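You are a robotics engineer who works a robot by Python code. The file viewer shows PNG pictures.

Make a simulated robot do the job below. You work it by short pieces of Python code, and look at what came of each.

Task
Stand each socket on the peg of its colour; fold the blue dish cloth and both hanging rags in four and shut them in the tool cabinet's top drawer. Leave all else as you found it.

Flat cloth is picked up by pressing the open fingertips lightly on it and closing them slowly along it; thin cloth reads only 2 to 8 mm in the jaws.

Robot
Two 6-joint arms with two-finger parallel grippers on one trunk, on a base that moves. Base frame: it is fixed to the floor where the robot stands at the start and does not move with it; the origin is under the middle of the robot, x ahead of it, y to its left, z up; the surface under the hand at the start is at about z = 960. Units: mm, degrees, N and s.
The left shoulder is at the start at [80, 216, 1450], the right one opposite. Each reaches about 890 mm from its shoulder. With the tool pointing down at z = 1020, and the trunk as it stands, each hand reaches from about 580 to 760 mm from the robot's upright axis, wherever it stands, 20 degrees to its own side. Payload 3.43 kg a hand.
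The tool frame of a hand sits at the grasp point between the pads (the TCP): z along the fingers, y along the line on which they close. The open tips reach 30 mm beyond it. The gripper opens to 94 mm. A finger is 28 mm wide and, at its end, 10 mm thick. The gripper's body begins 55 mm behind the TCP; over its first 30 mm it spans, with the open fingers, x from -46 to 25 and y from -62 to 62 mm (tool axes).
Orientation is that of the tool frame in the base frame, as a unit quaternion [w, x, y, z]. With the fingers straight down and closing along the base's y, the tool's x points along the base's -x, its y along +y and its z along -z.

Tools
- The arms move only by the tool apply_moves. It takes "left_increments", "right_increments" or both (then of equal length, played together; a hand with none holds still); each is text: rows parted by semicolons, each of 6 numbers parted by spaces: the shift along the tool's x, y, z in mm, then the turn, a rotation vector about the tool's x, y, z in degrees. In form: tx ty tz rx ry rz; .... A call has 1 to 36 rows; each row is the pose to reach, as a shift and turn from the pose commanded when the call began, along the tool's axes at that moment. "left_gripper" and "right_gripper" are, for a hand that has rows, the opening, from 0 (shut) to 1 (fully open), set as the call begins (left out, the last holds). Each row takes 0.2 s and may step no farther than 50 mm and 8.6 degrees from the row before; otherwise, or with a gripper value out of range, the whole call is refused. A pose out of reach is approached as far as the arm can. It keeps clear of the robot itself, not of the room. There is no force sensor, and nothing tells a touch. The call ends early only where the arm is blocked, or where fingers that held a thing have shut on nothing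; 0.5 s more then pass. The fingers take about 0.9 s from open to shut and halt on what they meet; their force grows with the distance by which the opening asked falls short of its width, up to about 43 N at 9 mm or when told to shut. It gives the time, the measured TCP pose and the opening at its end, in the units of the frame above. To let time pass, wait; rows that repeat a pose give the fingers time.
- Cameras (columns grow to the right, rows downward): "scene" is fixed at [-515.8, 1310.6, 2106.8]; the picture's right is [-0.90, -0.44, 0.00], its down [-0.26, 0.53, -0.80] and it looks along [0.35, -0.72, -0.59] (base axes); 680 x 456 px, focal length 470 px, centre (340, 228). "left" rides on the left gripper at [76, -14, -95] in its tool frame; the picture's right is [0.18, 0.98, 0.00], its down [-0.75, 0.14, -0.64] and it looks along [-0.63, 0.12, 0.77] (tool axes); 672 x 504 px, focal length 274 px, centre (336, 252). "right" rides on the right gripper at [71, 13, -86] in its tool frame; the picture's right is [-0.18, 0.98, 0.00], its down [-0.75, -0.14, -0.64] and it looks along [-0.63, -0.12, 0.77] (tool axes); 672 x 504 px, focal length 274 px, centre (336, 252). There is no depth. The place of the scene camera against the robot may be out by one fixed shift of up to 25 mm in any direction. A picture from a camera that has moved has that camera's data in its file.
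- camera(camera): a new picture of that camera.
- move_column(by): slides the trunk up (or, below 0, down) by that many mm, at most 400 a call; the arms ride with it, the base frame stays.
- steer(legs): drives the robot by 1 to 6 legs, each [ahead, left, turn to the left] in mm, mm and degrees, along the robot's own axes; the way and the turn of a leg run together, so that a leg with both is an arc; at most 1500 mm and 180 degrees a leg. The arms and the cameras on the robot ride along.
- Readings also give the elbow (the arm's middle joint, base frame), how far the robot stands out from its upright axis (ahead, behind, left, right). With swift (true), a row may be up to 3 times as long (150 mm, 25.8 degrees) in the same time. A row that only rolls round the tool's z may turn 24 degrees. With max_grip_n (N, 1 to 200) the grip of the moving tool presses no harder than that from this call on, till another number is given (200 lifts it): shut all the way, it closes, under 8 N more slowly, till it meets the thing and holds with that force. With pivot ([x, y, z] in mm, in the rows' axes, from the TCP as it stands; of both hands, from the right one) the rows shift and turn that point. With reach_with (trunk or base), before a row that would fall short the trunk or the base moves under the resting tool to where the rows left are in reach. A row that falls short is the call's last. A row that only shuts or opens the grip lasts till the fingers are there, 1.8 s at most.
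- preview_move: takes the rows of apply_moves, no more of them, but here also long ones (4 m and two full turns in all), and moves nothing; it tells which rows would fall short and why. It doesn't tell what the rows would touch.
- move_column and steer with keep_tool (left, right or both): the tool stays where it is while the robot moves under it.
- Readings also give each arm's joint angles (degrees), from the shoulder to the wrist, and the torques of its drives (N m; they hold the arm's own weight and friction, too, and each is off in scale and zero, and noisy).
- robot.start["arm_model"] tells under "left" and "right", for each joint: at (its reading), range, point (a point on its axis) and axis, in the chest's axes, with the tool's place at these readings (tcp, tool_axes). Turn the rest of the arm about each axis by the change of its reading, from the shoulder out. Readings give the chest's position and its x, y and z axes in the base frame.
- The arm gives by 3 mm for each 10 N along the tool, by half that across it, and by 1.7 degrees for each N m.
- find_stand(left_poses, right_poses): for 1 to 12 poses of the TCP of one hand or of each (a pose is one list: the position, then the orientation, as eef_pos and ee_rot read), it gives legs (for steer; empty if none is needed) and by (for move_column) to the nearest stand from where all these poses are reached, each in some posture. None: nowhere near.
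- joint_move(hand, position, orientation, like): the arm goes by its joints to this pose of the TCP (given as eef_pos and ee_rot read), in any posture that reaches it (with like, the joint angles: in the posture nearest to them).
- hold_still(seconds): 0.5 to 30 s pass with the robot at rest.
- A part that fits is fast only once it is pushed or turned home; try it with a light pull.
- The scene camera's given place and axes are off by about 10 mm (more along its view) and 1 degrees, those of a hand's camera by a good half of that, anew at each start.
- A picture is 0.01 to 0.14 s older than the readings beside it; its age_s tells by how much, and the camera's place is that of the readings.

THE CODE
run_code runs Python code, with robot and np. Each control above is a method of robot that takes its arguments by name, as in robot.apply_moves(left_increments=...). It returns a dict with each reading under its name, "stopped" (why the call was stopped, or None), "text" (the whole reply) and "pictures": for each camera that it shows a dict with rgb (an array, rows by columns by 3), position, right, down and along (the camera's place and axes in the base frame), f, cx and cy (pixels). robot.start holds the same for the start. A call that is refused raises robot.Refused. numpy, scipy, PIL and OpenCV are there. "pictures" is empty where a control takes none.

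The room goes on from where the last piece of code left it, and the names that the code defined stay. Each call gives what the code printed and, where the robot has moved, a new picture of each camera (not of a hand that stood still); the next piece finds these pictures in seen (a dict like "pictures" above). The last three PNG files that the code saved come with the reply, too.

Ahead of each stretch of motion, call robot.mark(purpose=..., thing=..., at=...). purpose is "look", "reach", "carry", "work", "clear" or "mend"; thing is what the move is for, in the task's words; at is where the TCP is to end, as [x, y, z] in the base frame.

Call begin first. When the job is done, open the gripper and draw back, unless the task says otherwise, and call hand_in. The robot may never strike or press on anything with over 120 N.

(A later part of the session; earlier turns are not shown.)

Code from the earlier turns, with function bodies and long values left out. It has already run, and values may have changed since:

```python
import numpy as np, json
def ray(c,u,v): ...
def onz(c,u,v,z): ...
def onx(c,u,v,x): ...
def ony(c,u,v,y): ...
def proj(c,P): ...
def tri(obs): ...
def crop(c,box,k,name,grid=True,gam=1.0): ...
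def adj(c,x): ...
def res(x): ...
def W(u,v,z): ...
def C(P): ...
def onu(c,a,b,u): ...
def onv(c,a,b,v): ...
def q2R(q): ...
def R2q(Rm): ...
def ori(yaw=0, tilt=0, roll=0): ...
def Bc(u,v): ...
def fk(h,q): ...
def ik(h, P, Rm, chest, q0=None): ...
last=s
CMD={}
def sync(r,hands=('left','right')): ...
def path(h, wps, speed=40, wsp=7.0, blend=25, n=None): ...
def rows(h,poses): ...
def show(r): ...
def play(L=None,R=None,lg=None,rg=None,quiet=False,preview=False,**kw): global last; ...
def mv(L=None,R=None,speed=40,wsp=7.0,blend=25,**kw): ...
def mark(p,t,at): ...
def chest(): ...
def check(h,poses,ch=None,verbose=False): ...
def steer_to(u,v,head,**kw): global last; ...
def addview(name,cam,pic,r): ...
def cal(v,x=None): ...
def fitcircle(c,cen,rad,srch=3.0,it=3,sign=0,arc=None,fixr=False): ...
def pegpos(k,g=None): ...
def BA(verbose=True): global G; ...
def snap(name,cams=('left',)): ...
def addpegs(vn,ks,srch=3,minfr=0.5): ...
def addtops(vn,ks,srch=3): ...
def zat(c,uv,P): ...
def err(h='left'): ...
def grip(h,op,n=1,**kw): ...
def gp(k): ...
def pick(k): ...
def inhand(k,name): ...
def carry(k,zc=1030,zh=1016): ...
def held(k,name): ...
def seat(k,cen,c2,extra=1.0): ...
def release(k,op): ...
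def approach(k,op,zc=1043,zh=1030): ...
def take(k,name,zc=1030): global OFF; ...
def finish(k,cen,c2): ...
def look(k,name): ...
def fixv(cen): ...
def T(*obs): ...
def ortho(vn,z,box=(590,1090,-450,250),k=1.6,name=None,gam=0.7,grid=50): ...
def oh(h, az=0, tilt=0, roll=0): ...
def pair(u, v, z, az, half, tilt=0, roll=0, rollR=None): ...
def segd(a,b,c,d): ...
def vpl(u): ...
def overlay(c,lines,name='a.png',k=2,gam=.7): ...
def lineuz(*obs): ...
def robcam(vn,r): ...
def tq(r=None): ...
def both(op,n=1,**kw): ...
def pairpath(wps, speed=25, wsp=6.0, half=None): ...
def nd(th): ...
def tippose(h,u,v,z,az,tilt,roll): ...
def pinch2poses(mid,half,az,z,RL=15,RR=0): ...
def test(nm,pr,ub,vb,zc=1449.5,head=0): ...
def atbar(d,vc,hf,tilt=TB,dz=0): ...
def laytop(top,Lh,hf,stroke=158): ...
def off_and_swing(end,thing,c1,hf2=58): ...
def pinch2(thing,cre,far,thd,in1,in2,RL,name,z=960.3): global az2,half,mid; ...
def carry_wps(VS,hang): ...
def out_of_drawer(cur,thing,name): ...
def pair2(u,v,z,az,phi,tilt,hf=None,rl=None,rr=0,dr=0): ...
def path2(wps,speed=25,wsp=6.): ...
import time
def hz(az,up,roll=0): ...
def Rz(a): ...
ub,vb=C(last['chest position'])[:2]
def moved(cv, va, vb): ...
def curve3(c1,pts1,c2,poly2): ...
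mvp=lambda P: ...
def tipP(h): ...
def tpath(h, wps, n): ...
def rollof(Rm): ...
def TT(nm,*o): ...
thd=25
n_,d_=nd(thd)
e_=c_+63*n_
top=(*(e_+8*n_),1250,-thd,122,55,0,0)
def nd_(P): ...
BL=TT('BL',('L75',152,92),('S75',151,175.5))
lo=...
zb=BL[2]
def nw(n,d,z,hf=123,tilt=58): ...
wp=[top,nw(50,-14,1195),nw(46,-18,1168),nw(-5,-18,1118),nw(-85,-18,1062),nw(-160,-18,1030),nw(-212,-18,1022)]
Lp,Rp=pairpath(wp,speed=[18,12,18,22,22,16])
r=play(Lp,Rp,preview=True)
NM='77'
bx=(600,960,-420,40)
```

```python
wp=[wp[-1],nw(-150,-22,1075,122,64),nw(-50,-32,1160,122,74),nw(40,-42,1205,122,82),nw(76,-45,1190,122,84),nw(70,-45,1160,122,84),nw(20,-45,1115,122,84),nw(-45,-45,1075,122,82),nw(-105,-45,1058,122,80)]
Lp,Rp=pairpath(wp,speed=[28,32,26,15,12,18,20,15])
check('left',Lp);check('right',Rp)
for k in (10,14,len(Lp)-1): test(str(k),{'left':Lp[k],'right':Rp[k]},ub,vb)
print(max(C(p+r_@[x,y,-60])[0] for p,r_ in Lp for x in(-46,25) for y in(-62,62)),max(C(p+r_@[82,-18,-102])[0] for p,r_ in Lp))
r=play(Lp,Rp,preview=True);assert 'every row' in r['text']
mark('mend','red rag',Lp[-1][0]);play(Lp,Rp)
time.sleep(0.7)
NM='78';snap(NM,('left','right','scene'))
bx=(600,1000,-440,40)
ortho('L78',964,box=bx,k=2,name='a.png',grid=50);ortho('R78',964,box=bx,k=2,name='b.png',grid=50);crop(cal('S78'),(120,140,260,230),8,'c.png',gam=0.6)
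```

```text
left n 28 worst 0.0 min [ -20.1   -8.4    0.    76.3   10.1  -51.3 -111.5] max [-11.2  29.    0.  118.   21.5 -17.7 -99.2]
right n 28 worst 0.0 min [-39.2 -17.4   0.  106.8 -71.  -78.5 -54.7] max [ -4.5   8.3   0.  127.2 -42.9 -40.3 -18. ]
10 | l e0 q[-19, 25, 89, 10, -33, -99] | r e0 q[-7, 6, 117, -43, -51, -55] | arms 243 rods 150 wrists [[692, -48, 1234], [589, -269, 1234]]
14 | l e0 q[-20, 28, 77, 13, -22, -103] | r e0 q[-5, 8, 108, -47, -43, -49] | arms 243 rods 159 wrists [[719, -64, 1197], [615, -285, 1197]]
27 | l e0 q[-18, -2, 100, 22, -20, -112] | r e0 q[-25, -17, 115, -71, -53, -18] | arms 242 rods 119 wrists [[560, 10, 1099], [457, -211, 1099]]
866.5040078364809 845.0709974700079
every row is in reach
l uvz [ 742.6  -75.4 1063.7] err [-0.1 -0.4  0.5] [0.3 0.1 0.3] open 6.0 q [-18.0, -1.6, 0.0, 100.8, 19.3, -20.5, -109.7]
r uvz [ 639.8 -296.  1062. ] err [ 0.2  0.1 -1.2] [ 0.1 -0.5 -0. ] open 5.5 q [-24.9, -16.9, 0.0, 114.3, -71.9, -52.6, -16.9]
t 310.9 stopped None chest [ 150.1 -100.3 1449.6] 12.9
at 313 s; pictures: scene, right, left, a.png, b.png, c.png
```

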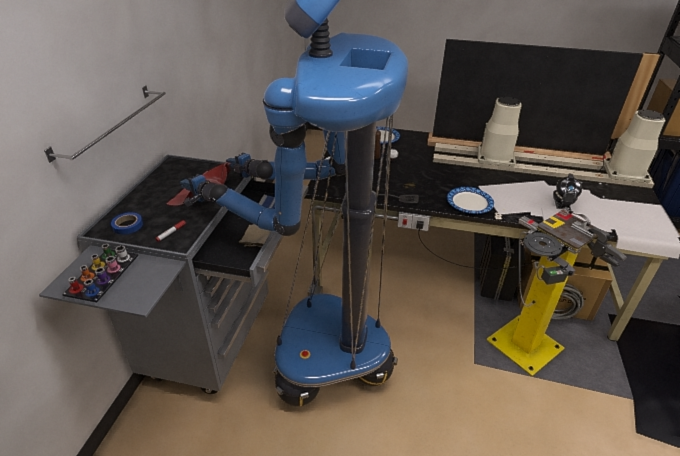

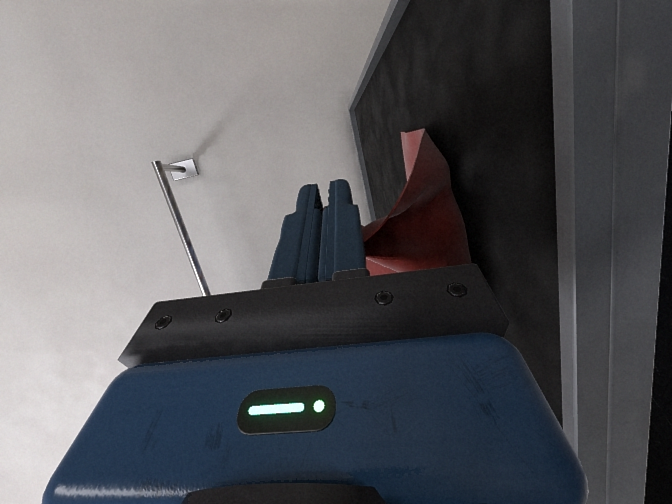

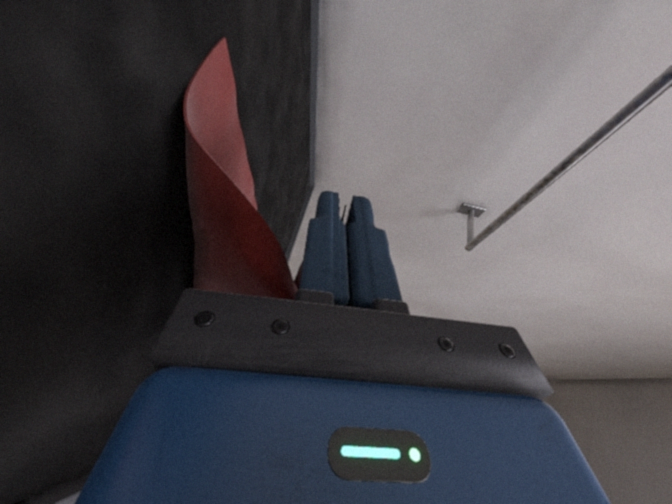

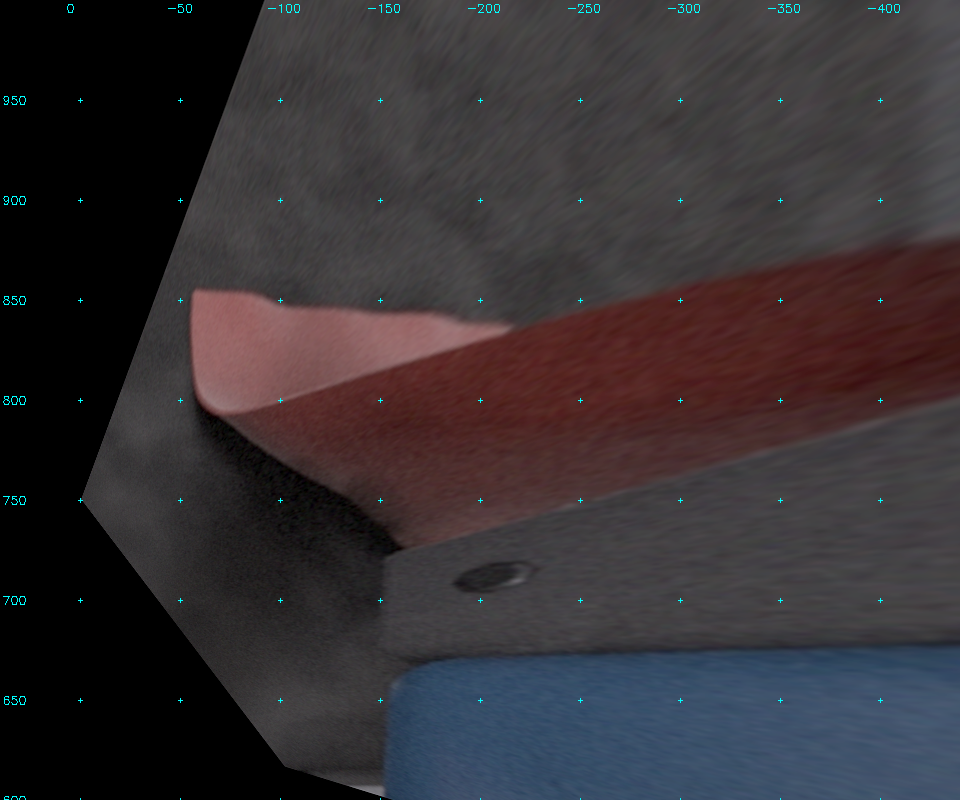

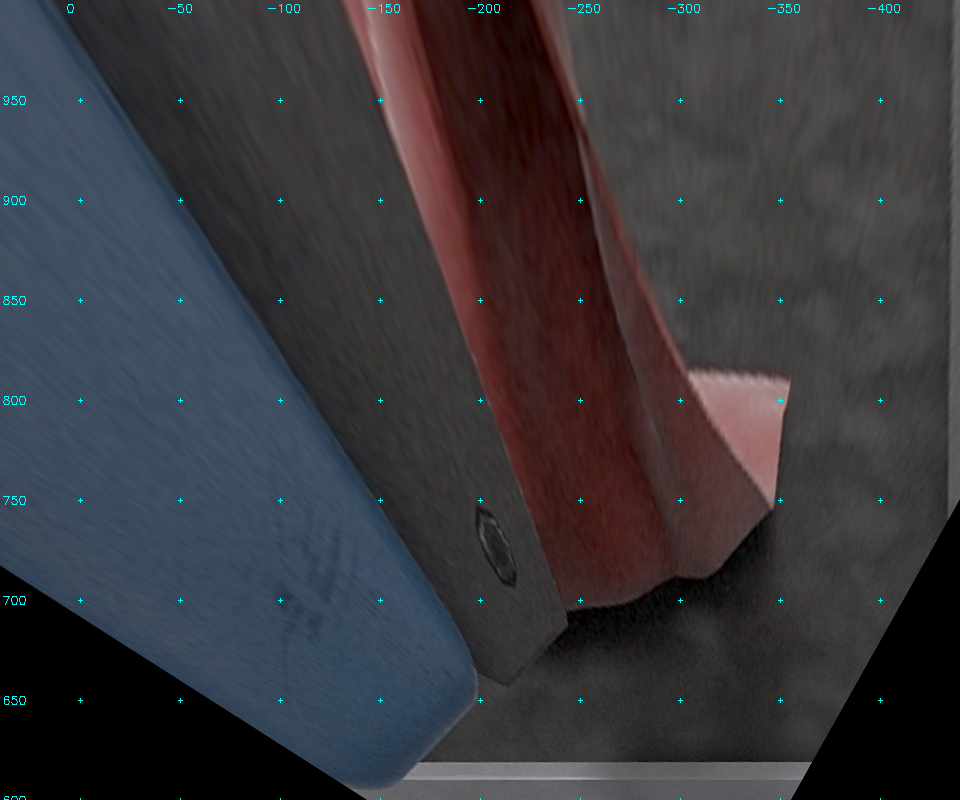

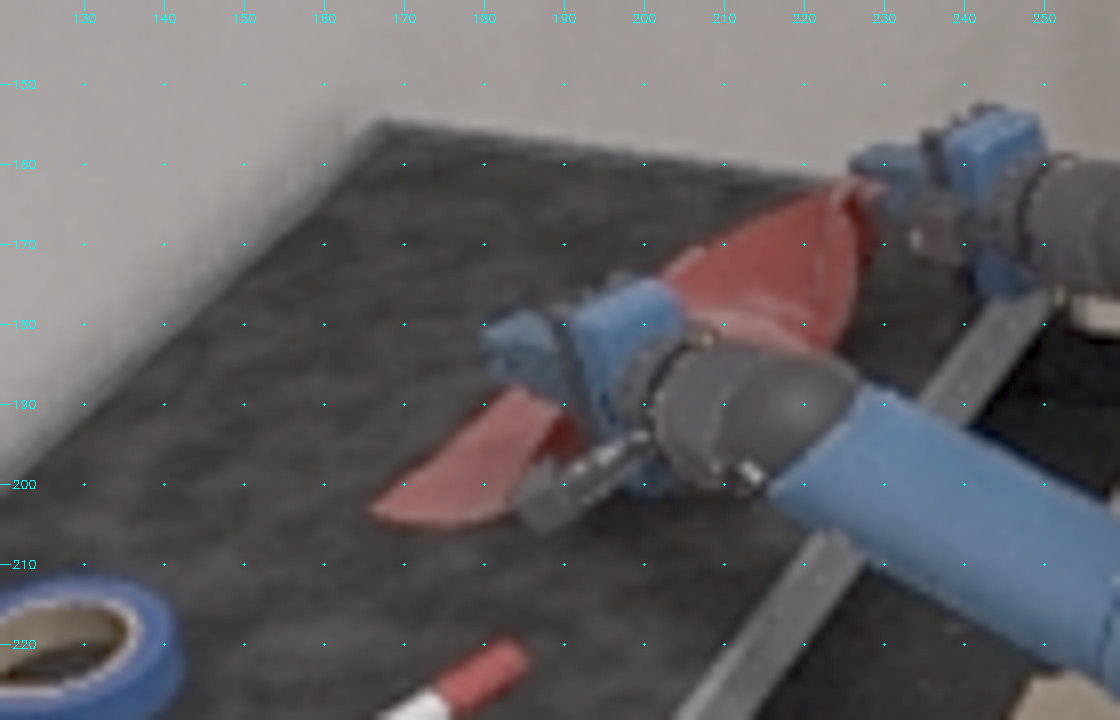

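```python
crop(cal('R78'),(380,110,480,220),9,'a.png',gam=0.6)
print(T(('L78',225,37),('S78',165.5,203)))
for zz in (962,966,970): print(zz,C(onz(cal('L78'),225,37,zz)),C(onz(cal('R78'),401,132,zz)),C(onz(cal('R78'),424,129,zz)))
for th,c,ub_,vb_,hd in ((28,(772,-148),150,-100,0),(9,(770,-195),150,-100,0),(9,(770,-195),150,-190,0),(9,(770,-195),150,0,0),(9,(770,-195),150,-100,10),(9,(770,-195),150,-100,-10),(15,(770,-195),150,-100,0)):
    gl,gr=pinch2poses(np.array(c,float),42,90-th,960.5,16)
    test(str((th,vb_,hd)),{'left':gl,'right':gr},ub_,vb_,head=hd)
```

```text
(array([851.7, -54.9, 966.2]), array([ 0.,  0., -0.,  0.]))
962 [858.8 -59.  962. ] [ 812.9 -354.7  962. ] [ 751.8 -346.2  962. ]
966 [852.  -55.1 966. ] [ 800.5 -353.4  966. ] [ 741.9 -345.2  966. ]
970 [845.2 -51.1 970. ] [ 788.1 -352.   970. ] [ 732.  -344.2  970. ]
(28, -100, 0) | l e0 q[-25, 24, 83, 1, -91, -2] | r e0 q[-14, 44, 49, 0, -93, -138] | arms 101 rods 203 wrists [[678, -98, 1190], [809, -168, 1196]]
(9, -100, 0) | l e0 q[-34, 29, 75, -7, -89, 24] | r e0 q[-11, 43, 51, 0, -94, -160] | arms 52 rods 204 wrists [[665, -178, 1190], [811, -202, 1196]]
(9, -190, 0) | l e0 q[-25, 21, 87, -4, -93, 15] | r e0 q[-19, 50, 38, 0, -88, -152] | arms 75 rods 194 wrists [[665, -178, 1190], [811, -202, 1196]]
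(9, 0, 0) | l e0 q[-42, 41, 53, -9, -81, 34] | r e0 q[-1, 40, 56, 0, -96, -170] | arms 29 rods 235 wrists [[665, -178, 1190], [811, -202, 1196]]
(9, -100, 10) | l e0 q[-43, 36, 63, -6, -84, 24] | r e0 q[0, 34, 67, 0, -101, -161] | arms 48 rods 213 wrists [[665, -178, 1190], [811, -202, 1196]]
(9, -100, -10) | l e0 q[-25, 22, 85, -7, -93, 25] | r e0 q[-21, 58, 21, 0, -79, -160] | arms 70 rods 198 wrists [[665, -178, 1190], [811, -202, 1196]]
(15, -100, 0) | l e0 q[-33, 28, 76, -5, -89, 17] | r e0 q[-11, 42, 52, 0, -95, -154] | arms 65 rods 203 wrists [[667, -167, 1190], [811, -206, 1196]]
at 313 s; pictures: a.png
```

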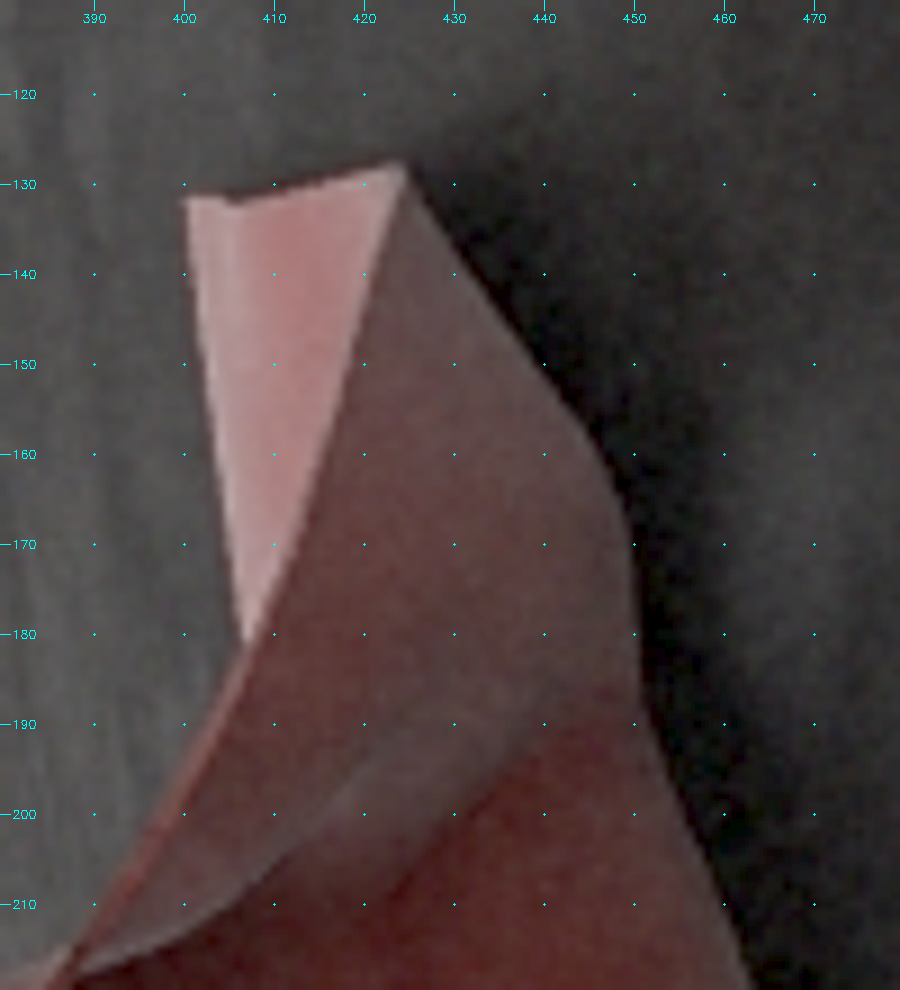

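```python
for th,c,ub_,vb_,hd,rl in ((21,(742,-167),150,-100,0,16),(21,(742,-167),150,-100,0,22),(24,(736,-161),150,-100,0,16),(24,(736,-161),150,-100,0,22),(21,(742,-167),150,-150,-5,18),(21,(742,-167),150,-190,0,18),(10,(765,-195),150,-190,-10,16),(10,(765,-195),150,-190,-10,22),(10,(765,-195),180,-190,-15,20),(10,(765,-195),180,-190,-25,20),(10,(765,-195),150,-100,0,35)):
    gl,gr=pinch2poses(np.array(c,float),42,90-th,960.5,rl)
    test(str((th,ub_,vb_,hd,rl)),{'left':gl,'right':gr},ub_,vb_,head=hd)
print({k:v for k,v in last.items() if 'stand' in k or 'out' in k})
```

```text
(21, 150, -100, 0, 16) | l e0 q[-31, 21, 87, -3, -92, 9] | r e0 q[-14, 37, 62, 0, -99, -145] | arms 84 rods 181 wrists [[642, -129, 1190], [781, -182, 1196]]
(21, 150, -100, 0, 22) | l e0 q[-31, 17, 91, -4, -87, 10] | r e0 q[-14, 37, 62, 0, -99, -145] | arms 97 rods 166 wrists [[621, -120, 1183], [781, -182, 1196]]
(24, 150, -100, 0, 16) | l e0 q[-30, 20, 89, -2, -93, 5] | r e0 q[-14, 36, 64, 0, -100, -142] | arms 90 rods 178 wrists [[638, -118, 1190], [774, -178, 1196]]
(24, 150, -100, 0, 22) | l e0 q[-30, 16, 94, -2, -88, 6] | r e0 q[-14, 36, 64, 0, -100, -142] | arms 105 rods 164 wrists [[617, -108, 1183], [774, -178, 1196]]
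(21, 150, -150, -5, 18) | l e0 q[-20, 13, 98, -1, -94, 4] | r e0 q[-23, 45, 47, 0, -92, -141] | arms 101 rods 175 wrists [[635, -126, 1188], [781, -182, 1196]]
(21, 150, -190, 0, 18) | l e0 q[-20, 14, 97, 0, -93, 0] | r e0 q[-22, 43, 50, 0, -94, -137] | arms 107 rods 177 wrists [[635, -126, 1188], [781, -182, 1196]]
(10, 150, -190, -10, 16) | l e0 q[-15, 14, 97, -4, -96, 14] | r e11 q[-29, 63, 12, 0, -73, -151] | arms 89 rods 188 wrists [[660, -176, 1190], [792, -207, 1198]]
(10, 150, -190, -10, 22) | l e0 q[-16, 11, 101, -6, -90, 15] | r e11 q[-29, 63, 12, 0, -73, -151] | arms 105 rods 175 wrists [[637, -172, 1183], [792, -207, 1198]]
(10, 180, -190, -15, 20) | l e0 q[-12, 5, 109, -6, -95, 16] | r e5 q[-35, 62, 13, 0, -74, -150] | arms 102 rods 166 wrists [[645, -174, 1186], [799, -205, 1197]]
(10, 180, -190, -25, 20) | l e0 q[-1, -1, 116, -5, -95, 14] | r e31 q[-44, 63, 12, 0, -69, -151] | arms 94 rods 163 wrists [[645, -174, 1186], [766, -216, 1203]]
(10, 150, -100, 0, 35) | l e0 q[-38, 17, 88, -16, -74, 28] | r e0 q[-11, 42, 54, 0, -95, -159] | arms 88 rods 150 wrists [[591, -164, 1161], [806, -202, 1196]]
{"left joints allow a turn about the tool's z of": [60.0, -280.0], "right joints allow a turn about the tool's z of": [190.0, -150.0], 'stands out': [630.0, 380.0, 350.0, 330.0]}
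at 313 s; pictures: none, as the robot has not moved
```

```python
Rr=oh('right',-27,76,0);Rl=oh('left',-30,80,0)
Rp=tpath('right',[(W(595,-267,1052),Rr)],5);Lp=tpath('left',[(W(765,-93,1058),Rl)],5)
check('left',Lp);check('right',Rp);test('e',{'left':Lp[-1],'right':Rp[-1]},ub,vb)
r=play(Lp,Rp,preview=True);assert 'every row' in r['text']
mark('mend','red rag',Rp[-1][0]);play(Lp,Rp)
time.sleep(0.5)
NM='79';snap(NM,('left','right','scene'))
ortho('L79',966,box=bx,k=2,name='a.png',grid=50);ortho('R79',966,box=bx,k=2,name='b.png',grid=50);crop(cal('S79'),(120,140,260,230),8,'c.png',gam=0.6)
```

```text
left n 5 worst 0.0 min [ -17.2   -1.6    0.   100.3   25.1  -23.8 -128. ] max [ -15.5   -1.4    0.   100.4   37.9  -20.8 -115.2]
right n 5 worst 0.0 min [-43.3 -21.3   0.  116.  -72.5 -73.3 -17.1] max [-28.2 -18.1   0.  119.8 -71.4 -56.6 -13.5]
e | l e0 q[-15, -1, 100, 38, -24, -128] | r e0 q[-43, -21, 120, -72, -73, -14] | arms 226 rods 107 wrists [[565, 23, 1099], [392, -163, 1109]]
every row is in reach
l uvz [ 738.9  -78.9 1064.2] err [-0.5 -0.6  1. ] [ 0.1 -0.   0.4] open 6.0 q [-15.8, -1.4, 0.0, 100.5, 36.0, -23.6, -126.2]
r uvz [ 568.3 -252.4 1058.2] err [-0.8  1.3 -1.1] [-0.2 -0.2 -0.2] open 5.5 q [-43.7, -21.1, 0.0, 119.3, -73.0, -73.8, -13.1]
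t 318.2 stopped None chest [ 149.5 -100.2 1449.6] 12.9
at 320 s; pictures: scene, right, left, a.png, b.png, c.png
```

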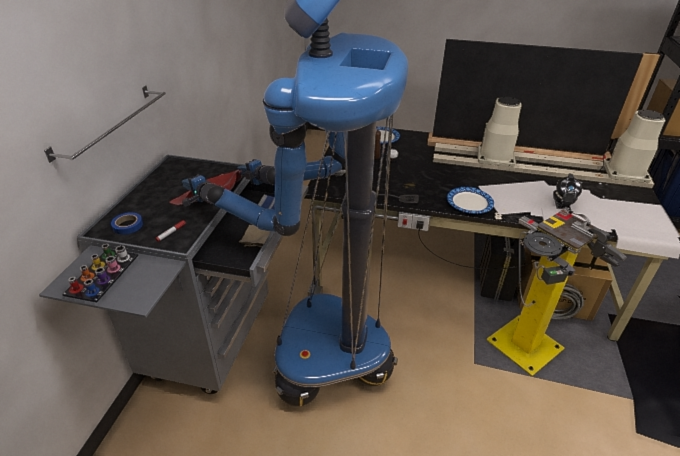

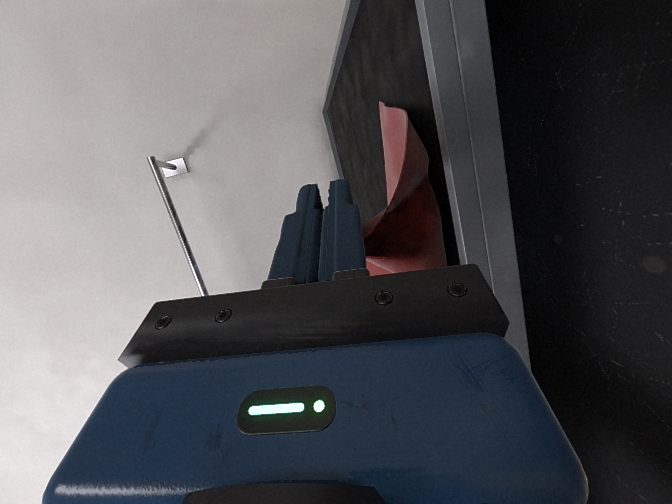

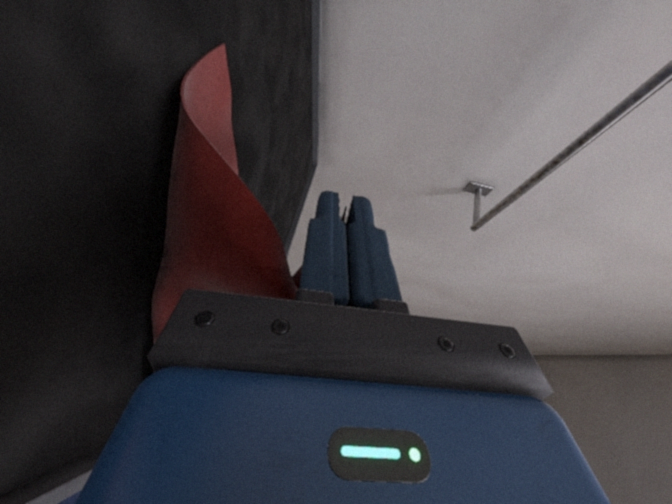

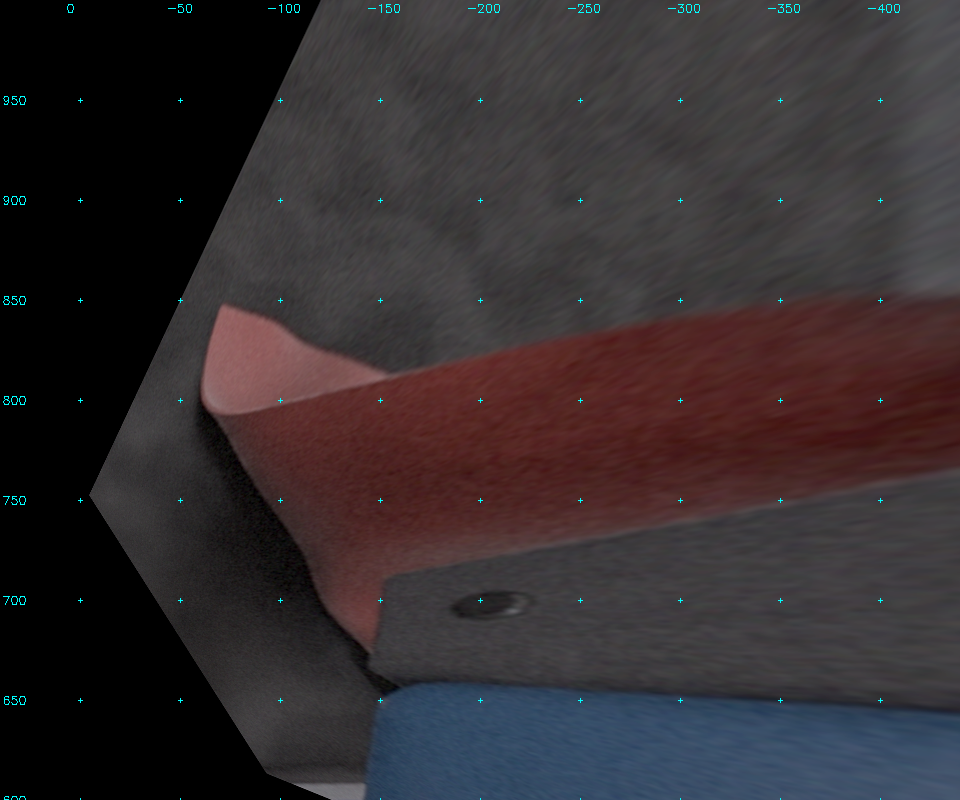

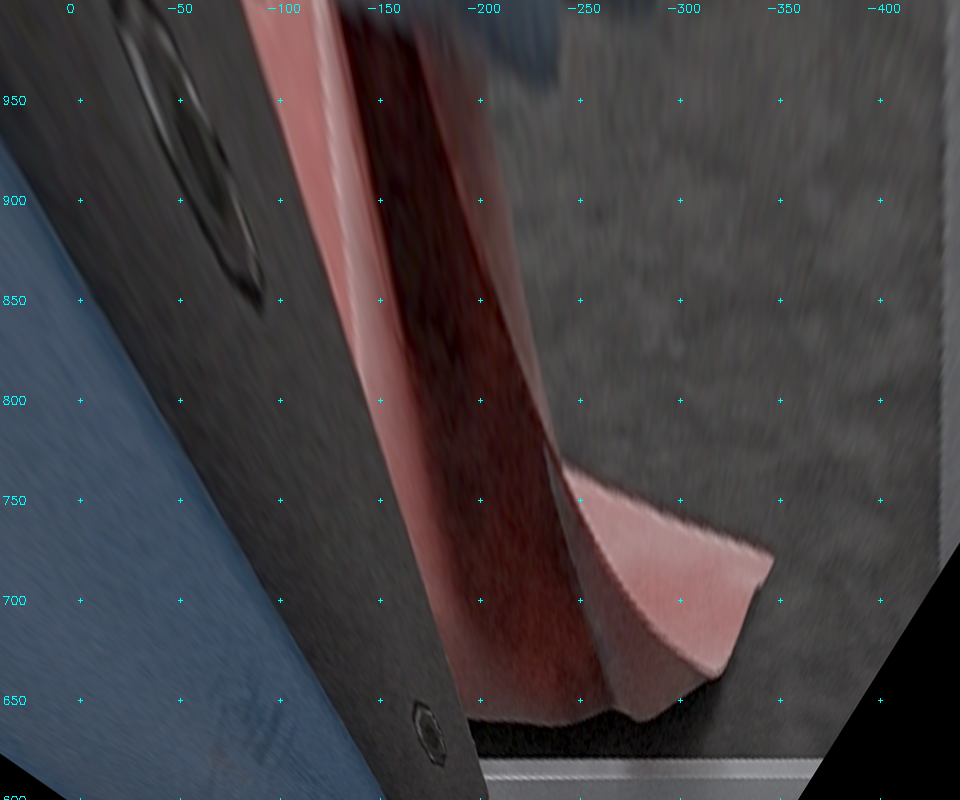

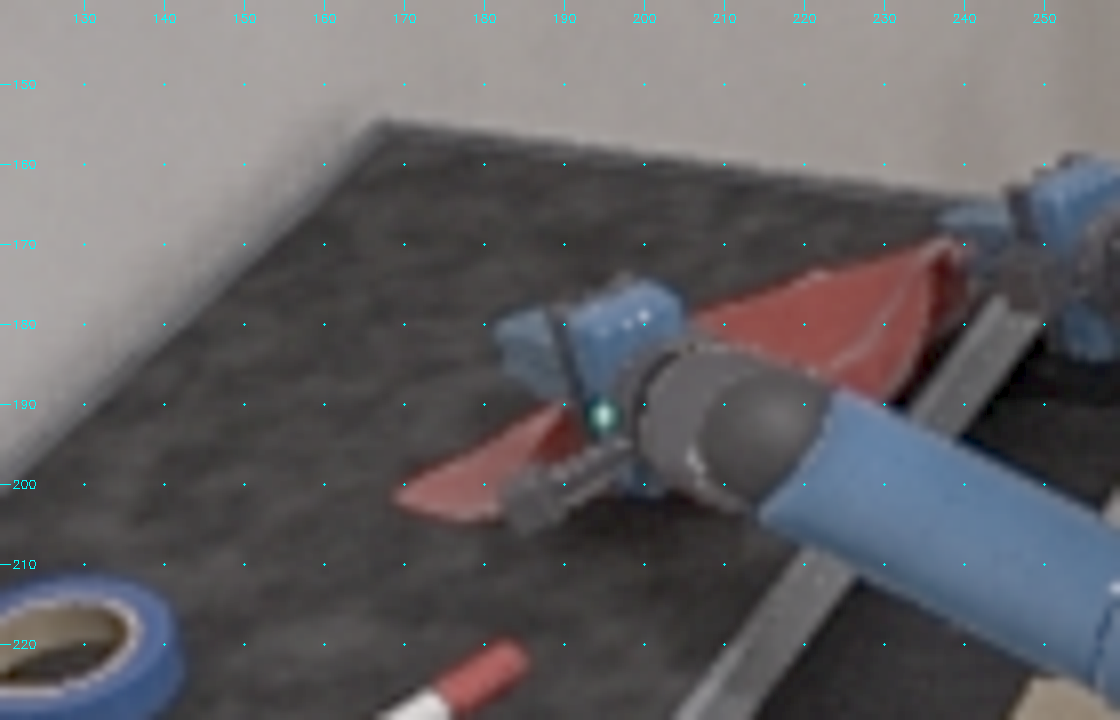

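```python
thd=24.7;n_,d_=nd(thd);e_=np.array([783.5,-209.])
def nw(n,d,z,hf=123,tilt=58,ro=0): return (*(e_+n*n_+d*d_),z,-thd,hf,tilt,ro,ro)
def tp(w,h): p,r_=pair(*w)[h];return (p+30*r_[:,2],r_)
ws=[nw(-72,0,1045,131,72,-3),nw(-38,0,1018,135,60,-7)]
Lp=tpath('left',[tp(w,'left') for w in ws],9);Rp=tpath('right',[tp(w,'right') for w in ws],9)
print([round(np.linalg.norm(a+30*ra[:,2]-b-30*rb[:,2])) for (a,ra),(b,rb) in zip(Lp,Rp)])
check('left',Lp);check('right',Rp);test('e',{'left':Lp[-1],'right':Rp[-1]},ub,vb)
r=play(Lp,Rp,preview=True);assert 'every row' in r['text']
mark('work','red rag',Lp[-1][0]);play(Lp,Rp)
time.sleep(0.5)
NM='80';snap(NM,('left','right','scene'))
crop(cal('S80'),(140,150,250,225),10,'c.png',gam=0.6)
```

```text
[245, 249, 254, 259, 262, 265, 266, 268, 270]
left n 9 worst 0.0 min [ -18.6   -1.4    0.    96.1   -2.4  -43.5 -120.8] max [-15.5   7.6   0.  102.6  30.5 -24.9 -91.4]
right n 9 worst 0.0 min [-39.4 -20.    0.  111.9 -70.5 -70.2 -37.7] max [-20.7  -6.5   0.  119.2 -48.6 -62.5 -15.9]
e | l e0 q[-18, 8, 96, -2, -44, -91] | r e0 q[-21, -6, 112, -49, -69, -38] | arms 211 rods 121 wrists [[610, -12, 1135], [521, -205, 1135]]
every row is in reach
l uvz [ 779.8  -63.1 1033. ] err [-0.6 -0.1  0.1] [ 0.  -0.2 -0.2] open 6.0 q [-18.6, 7.4, 0.0, 96.3, -2.4, -43.3, -91.6]
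r uvz [ 669.8 -300.8 1032.7] err [-0.8  0.8 -0.2] [ 0.1 -0.3 -0. ] open 5.5 q [-20.9, -6.6, 0.0, 112.0, -48.8, -68.5, -37.3]
t 326.1 stopped None chest [ 149.3 -100.2 1449.6] 12.9
at 328 s; pictures: scene, right, left, c.png
```

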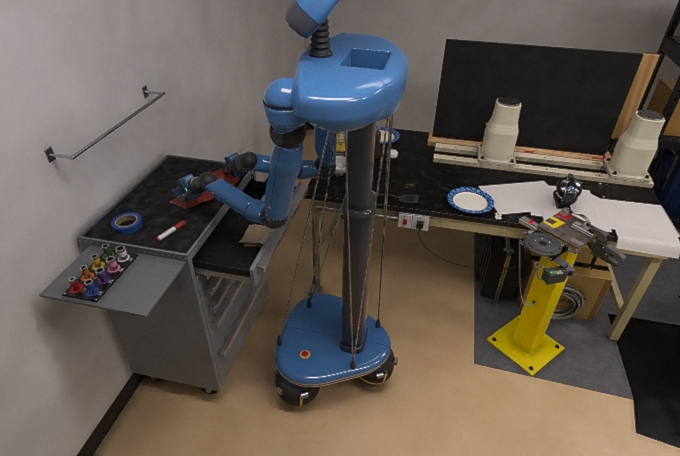

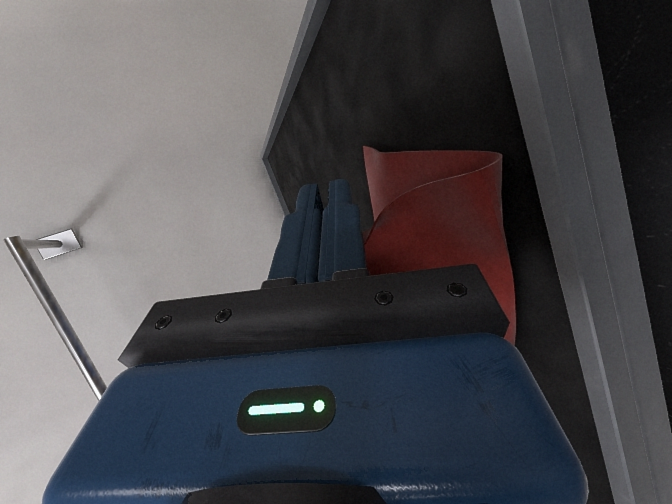

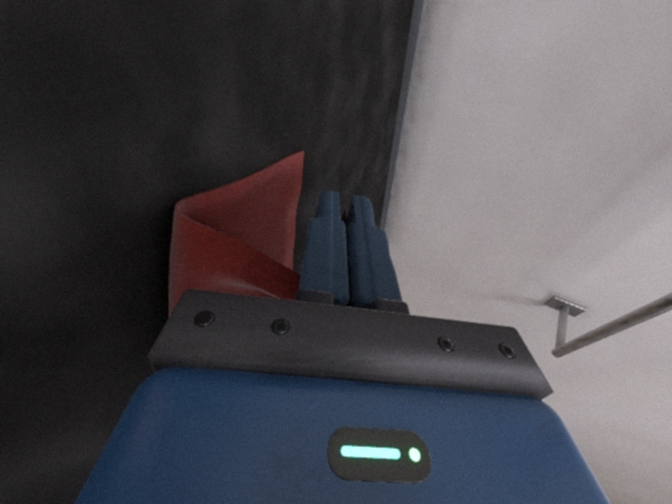

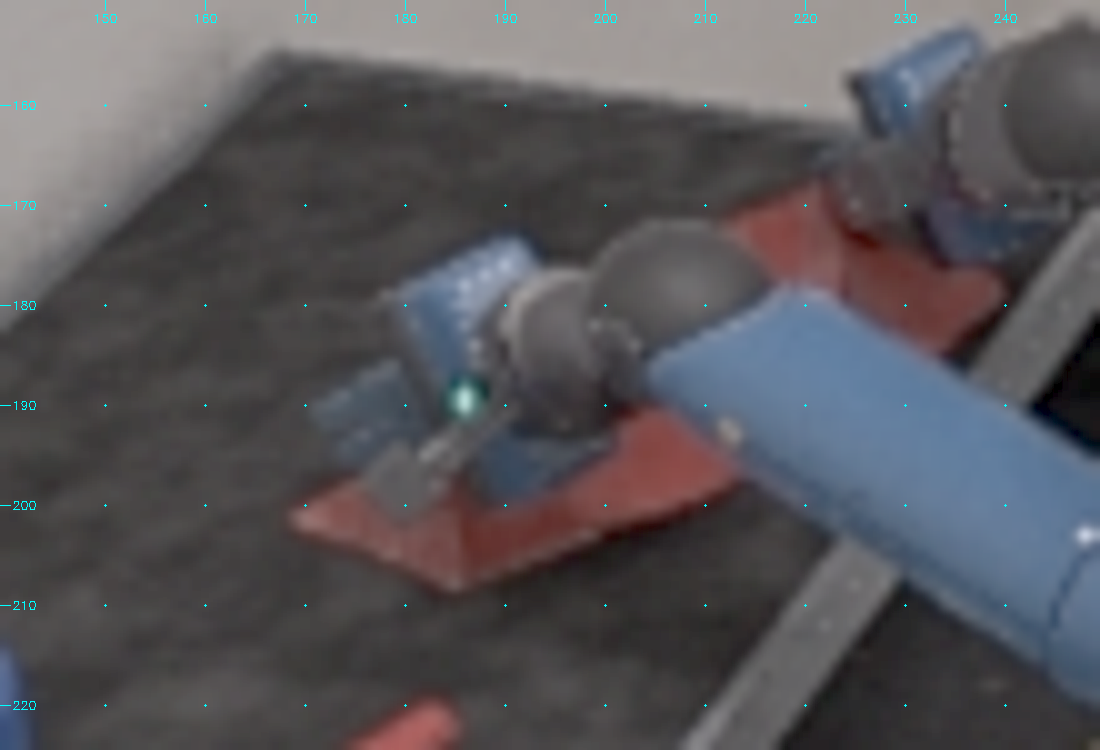

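```python
bx=(600,900,-400,0)
ortho('L80',965,box=bx,k=3,name='a.png',grid=20);ortho('R80',965,box=bx,k=3,name='b.png',grid=20)
for nm,v,px,zz in (('farL','L80',(304,151),965),('creL','L80',(174,205),967),('farR','R80',(363,146),966),('creR','R80',(502,154),968),('creRm','R80',(517,335),968),('creLm','L80',(168,315),968)):
    P=onz(cal(v),*px,zz);print(nm,C(P),nd_(P))
```

```text
farL [850.3 -72.6 965. ] [  4. 152. 965.]
creL [752.2 -39.3 967. ] [-99. 141. 967.]
farR [ 722.6 -346.8  966. ] [   2. -151.  966.]
creR [ 622.2 -310.   968. ] [-104. -159.  968.]
creRm [ 638.3 -222.6  968. ] [-126.  -73.  968.]
creLm [716.8 -86.2 968. ] [-112.   84.  968.]
at 328 s; pictures: a.png, b.png
```

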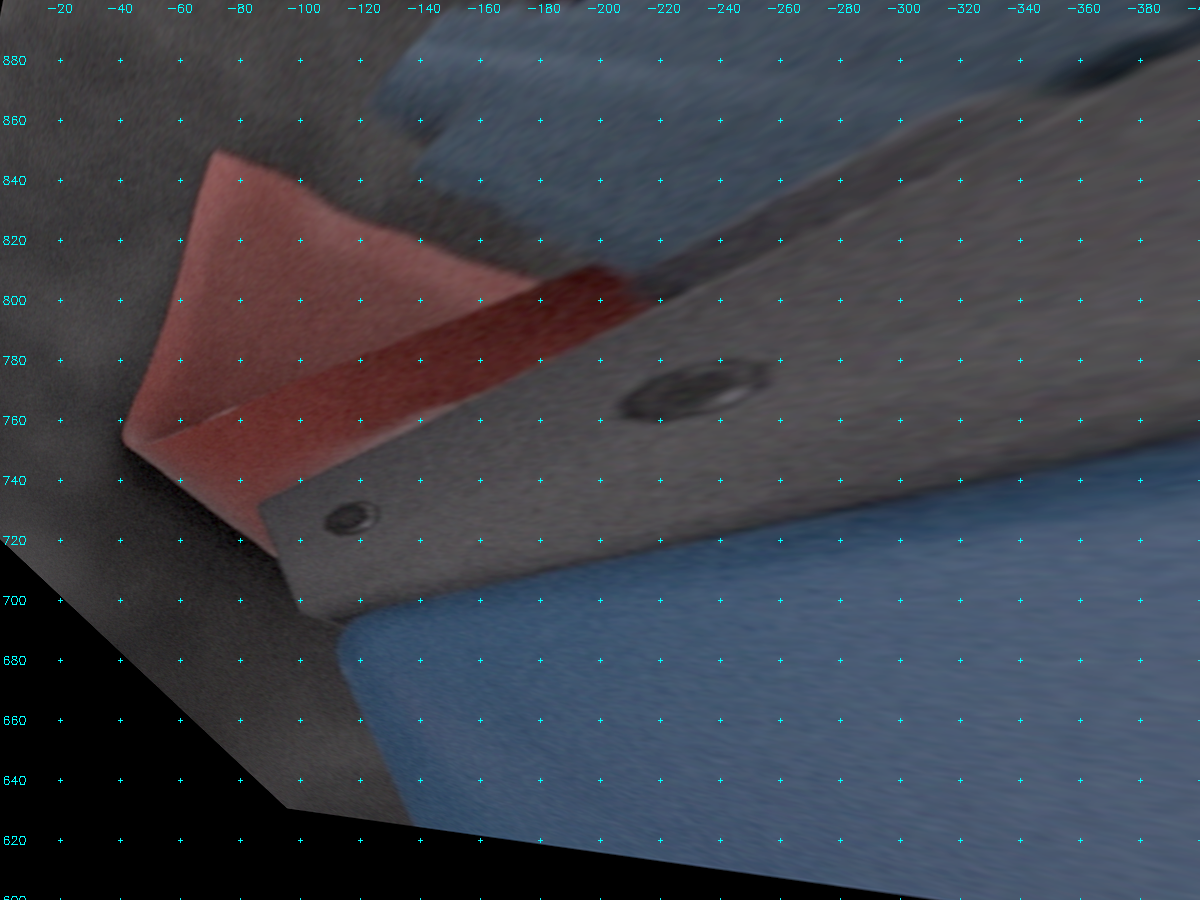

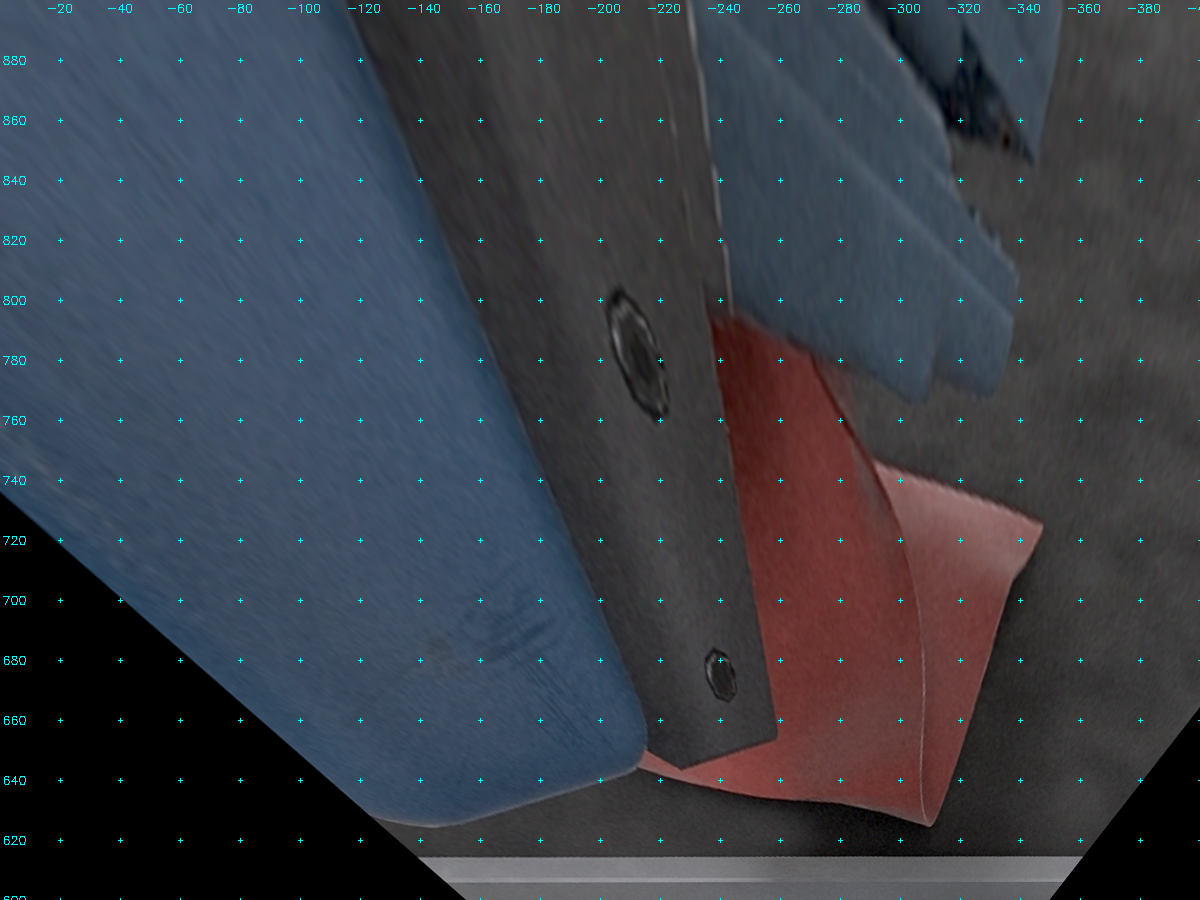

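```python
cur=ws[-1];end=nw(-12,0,985,137,50,-10)
Lp,Rp=pairpath([cur,nw(-24,0,1000,136,55,-9),end],speed=[12,9])
check('left',Lp);check('right',Rp)
r=play(Lp,Rp,preview=True);assert 'every row' in r['text']
mark('work','red rag',Lp[-1][0]);play(Lp,Rp)
NM='81';snap(NM,('left','right','scene'))
ortho('L81',967,box=bx,k=3,name='a.png',grid=20);ortho('R81',967,box=bx,k=3,name='b.png',grid=20)
crop(cal('S81'),(140,150,250,225),10,'c.png',gam=0.6)
```

```text
left n 4 worst 0.0 min [-20.5   9.6   0.   85.3  -8.7 -50.7 -89.6] max [-19.3  15.5   0.   93.3  -4.8 -45.5 -87.2]
right n 4 worst 0.0 min [-19.5  -4.5   0.  104.5 -46.5 -73.8 -44.1] max [-16.    0.4   0.  109.9 -40.5 -70.1 -39.3]
every row is in reach
l uvz [ 806.8  -75.3 1005. ] err [-0.3 -0.5  1. ] [0.1 0.  0.1] open 6.0 q [-20.7, 15.4, 0.0, 85.7, -9.1, -51.1, -86.9]
r uvz [ 696.9 -313.6 1003.7] err [-0.1  0.7 -0.3] [ 0.4 -0.1 -0.1] open 5.5 q [-16.1, 0.4, 0.0, 104.7, -40.4, -73.9, -43.7]
t 329.9 stopped None chest [ 149.7 -100.3 1449.6] 12.9
at 330 s; pictures: scene, right, left, a.png, b.png, c.png
```

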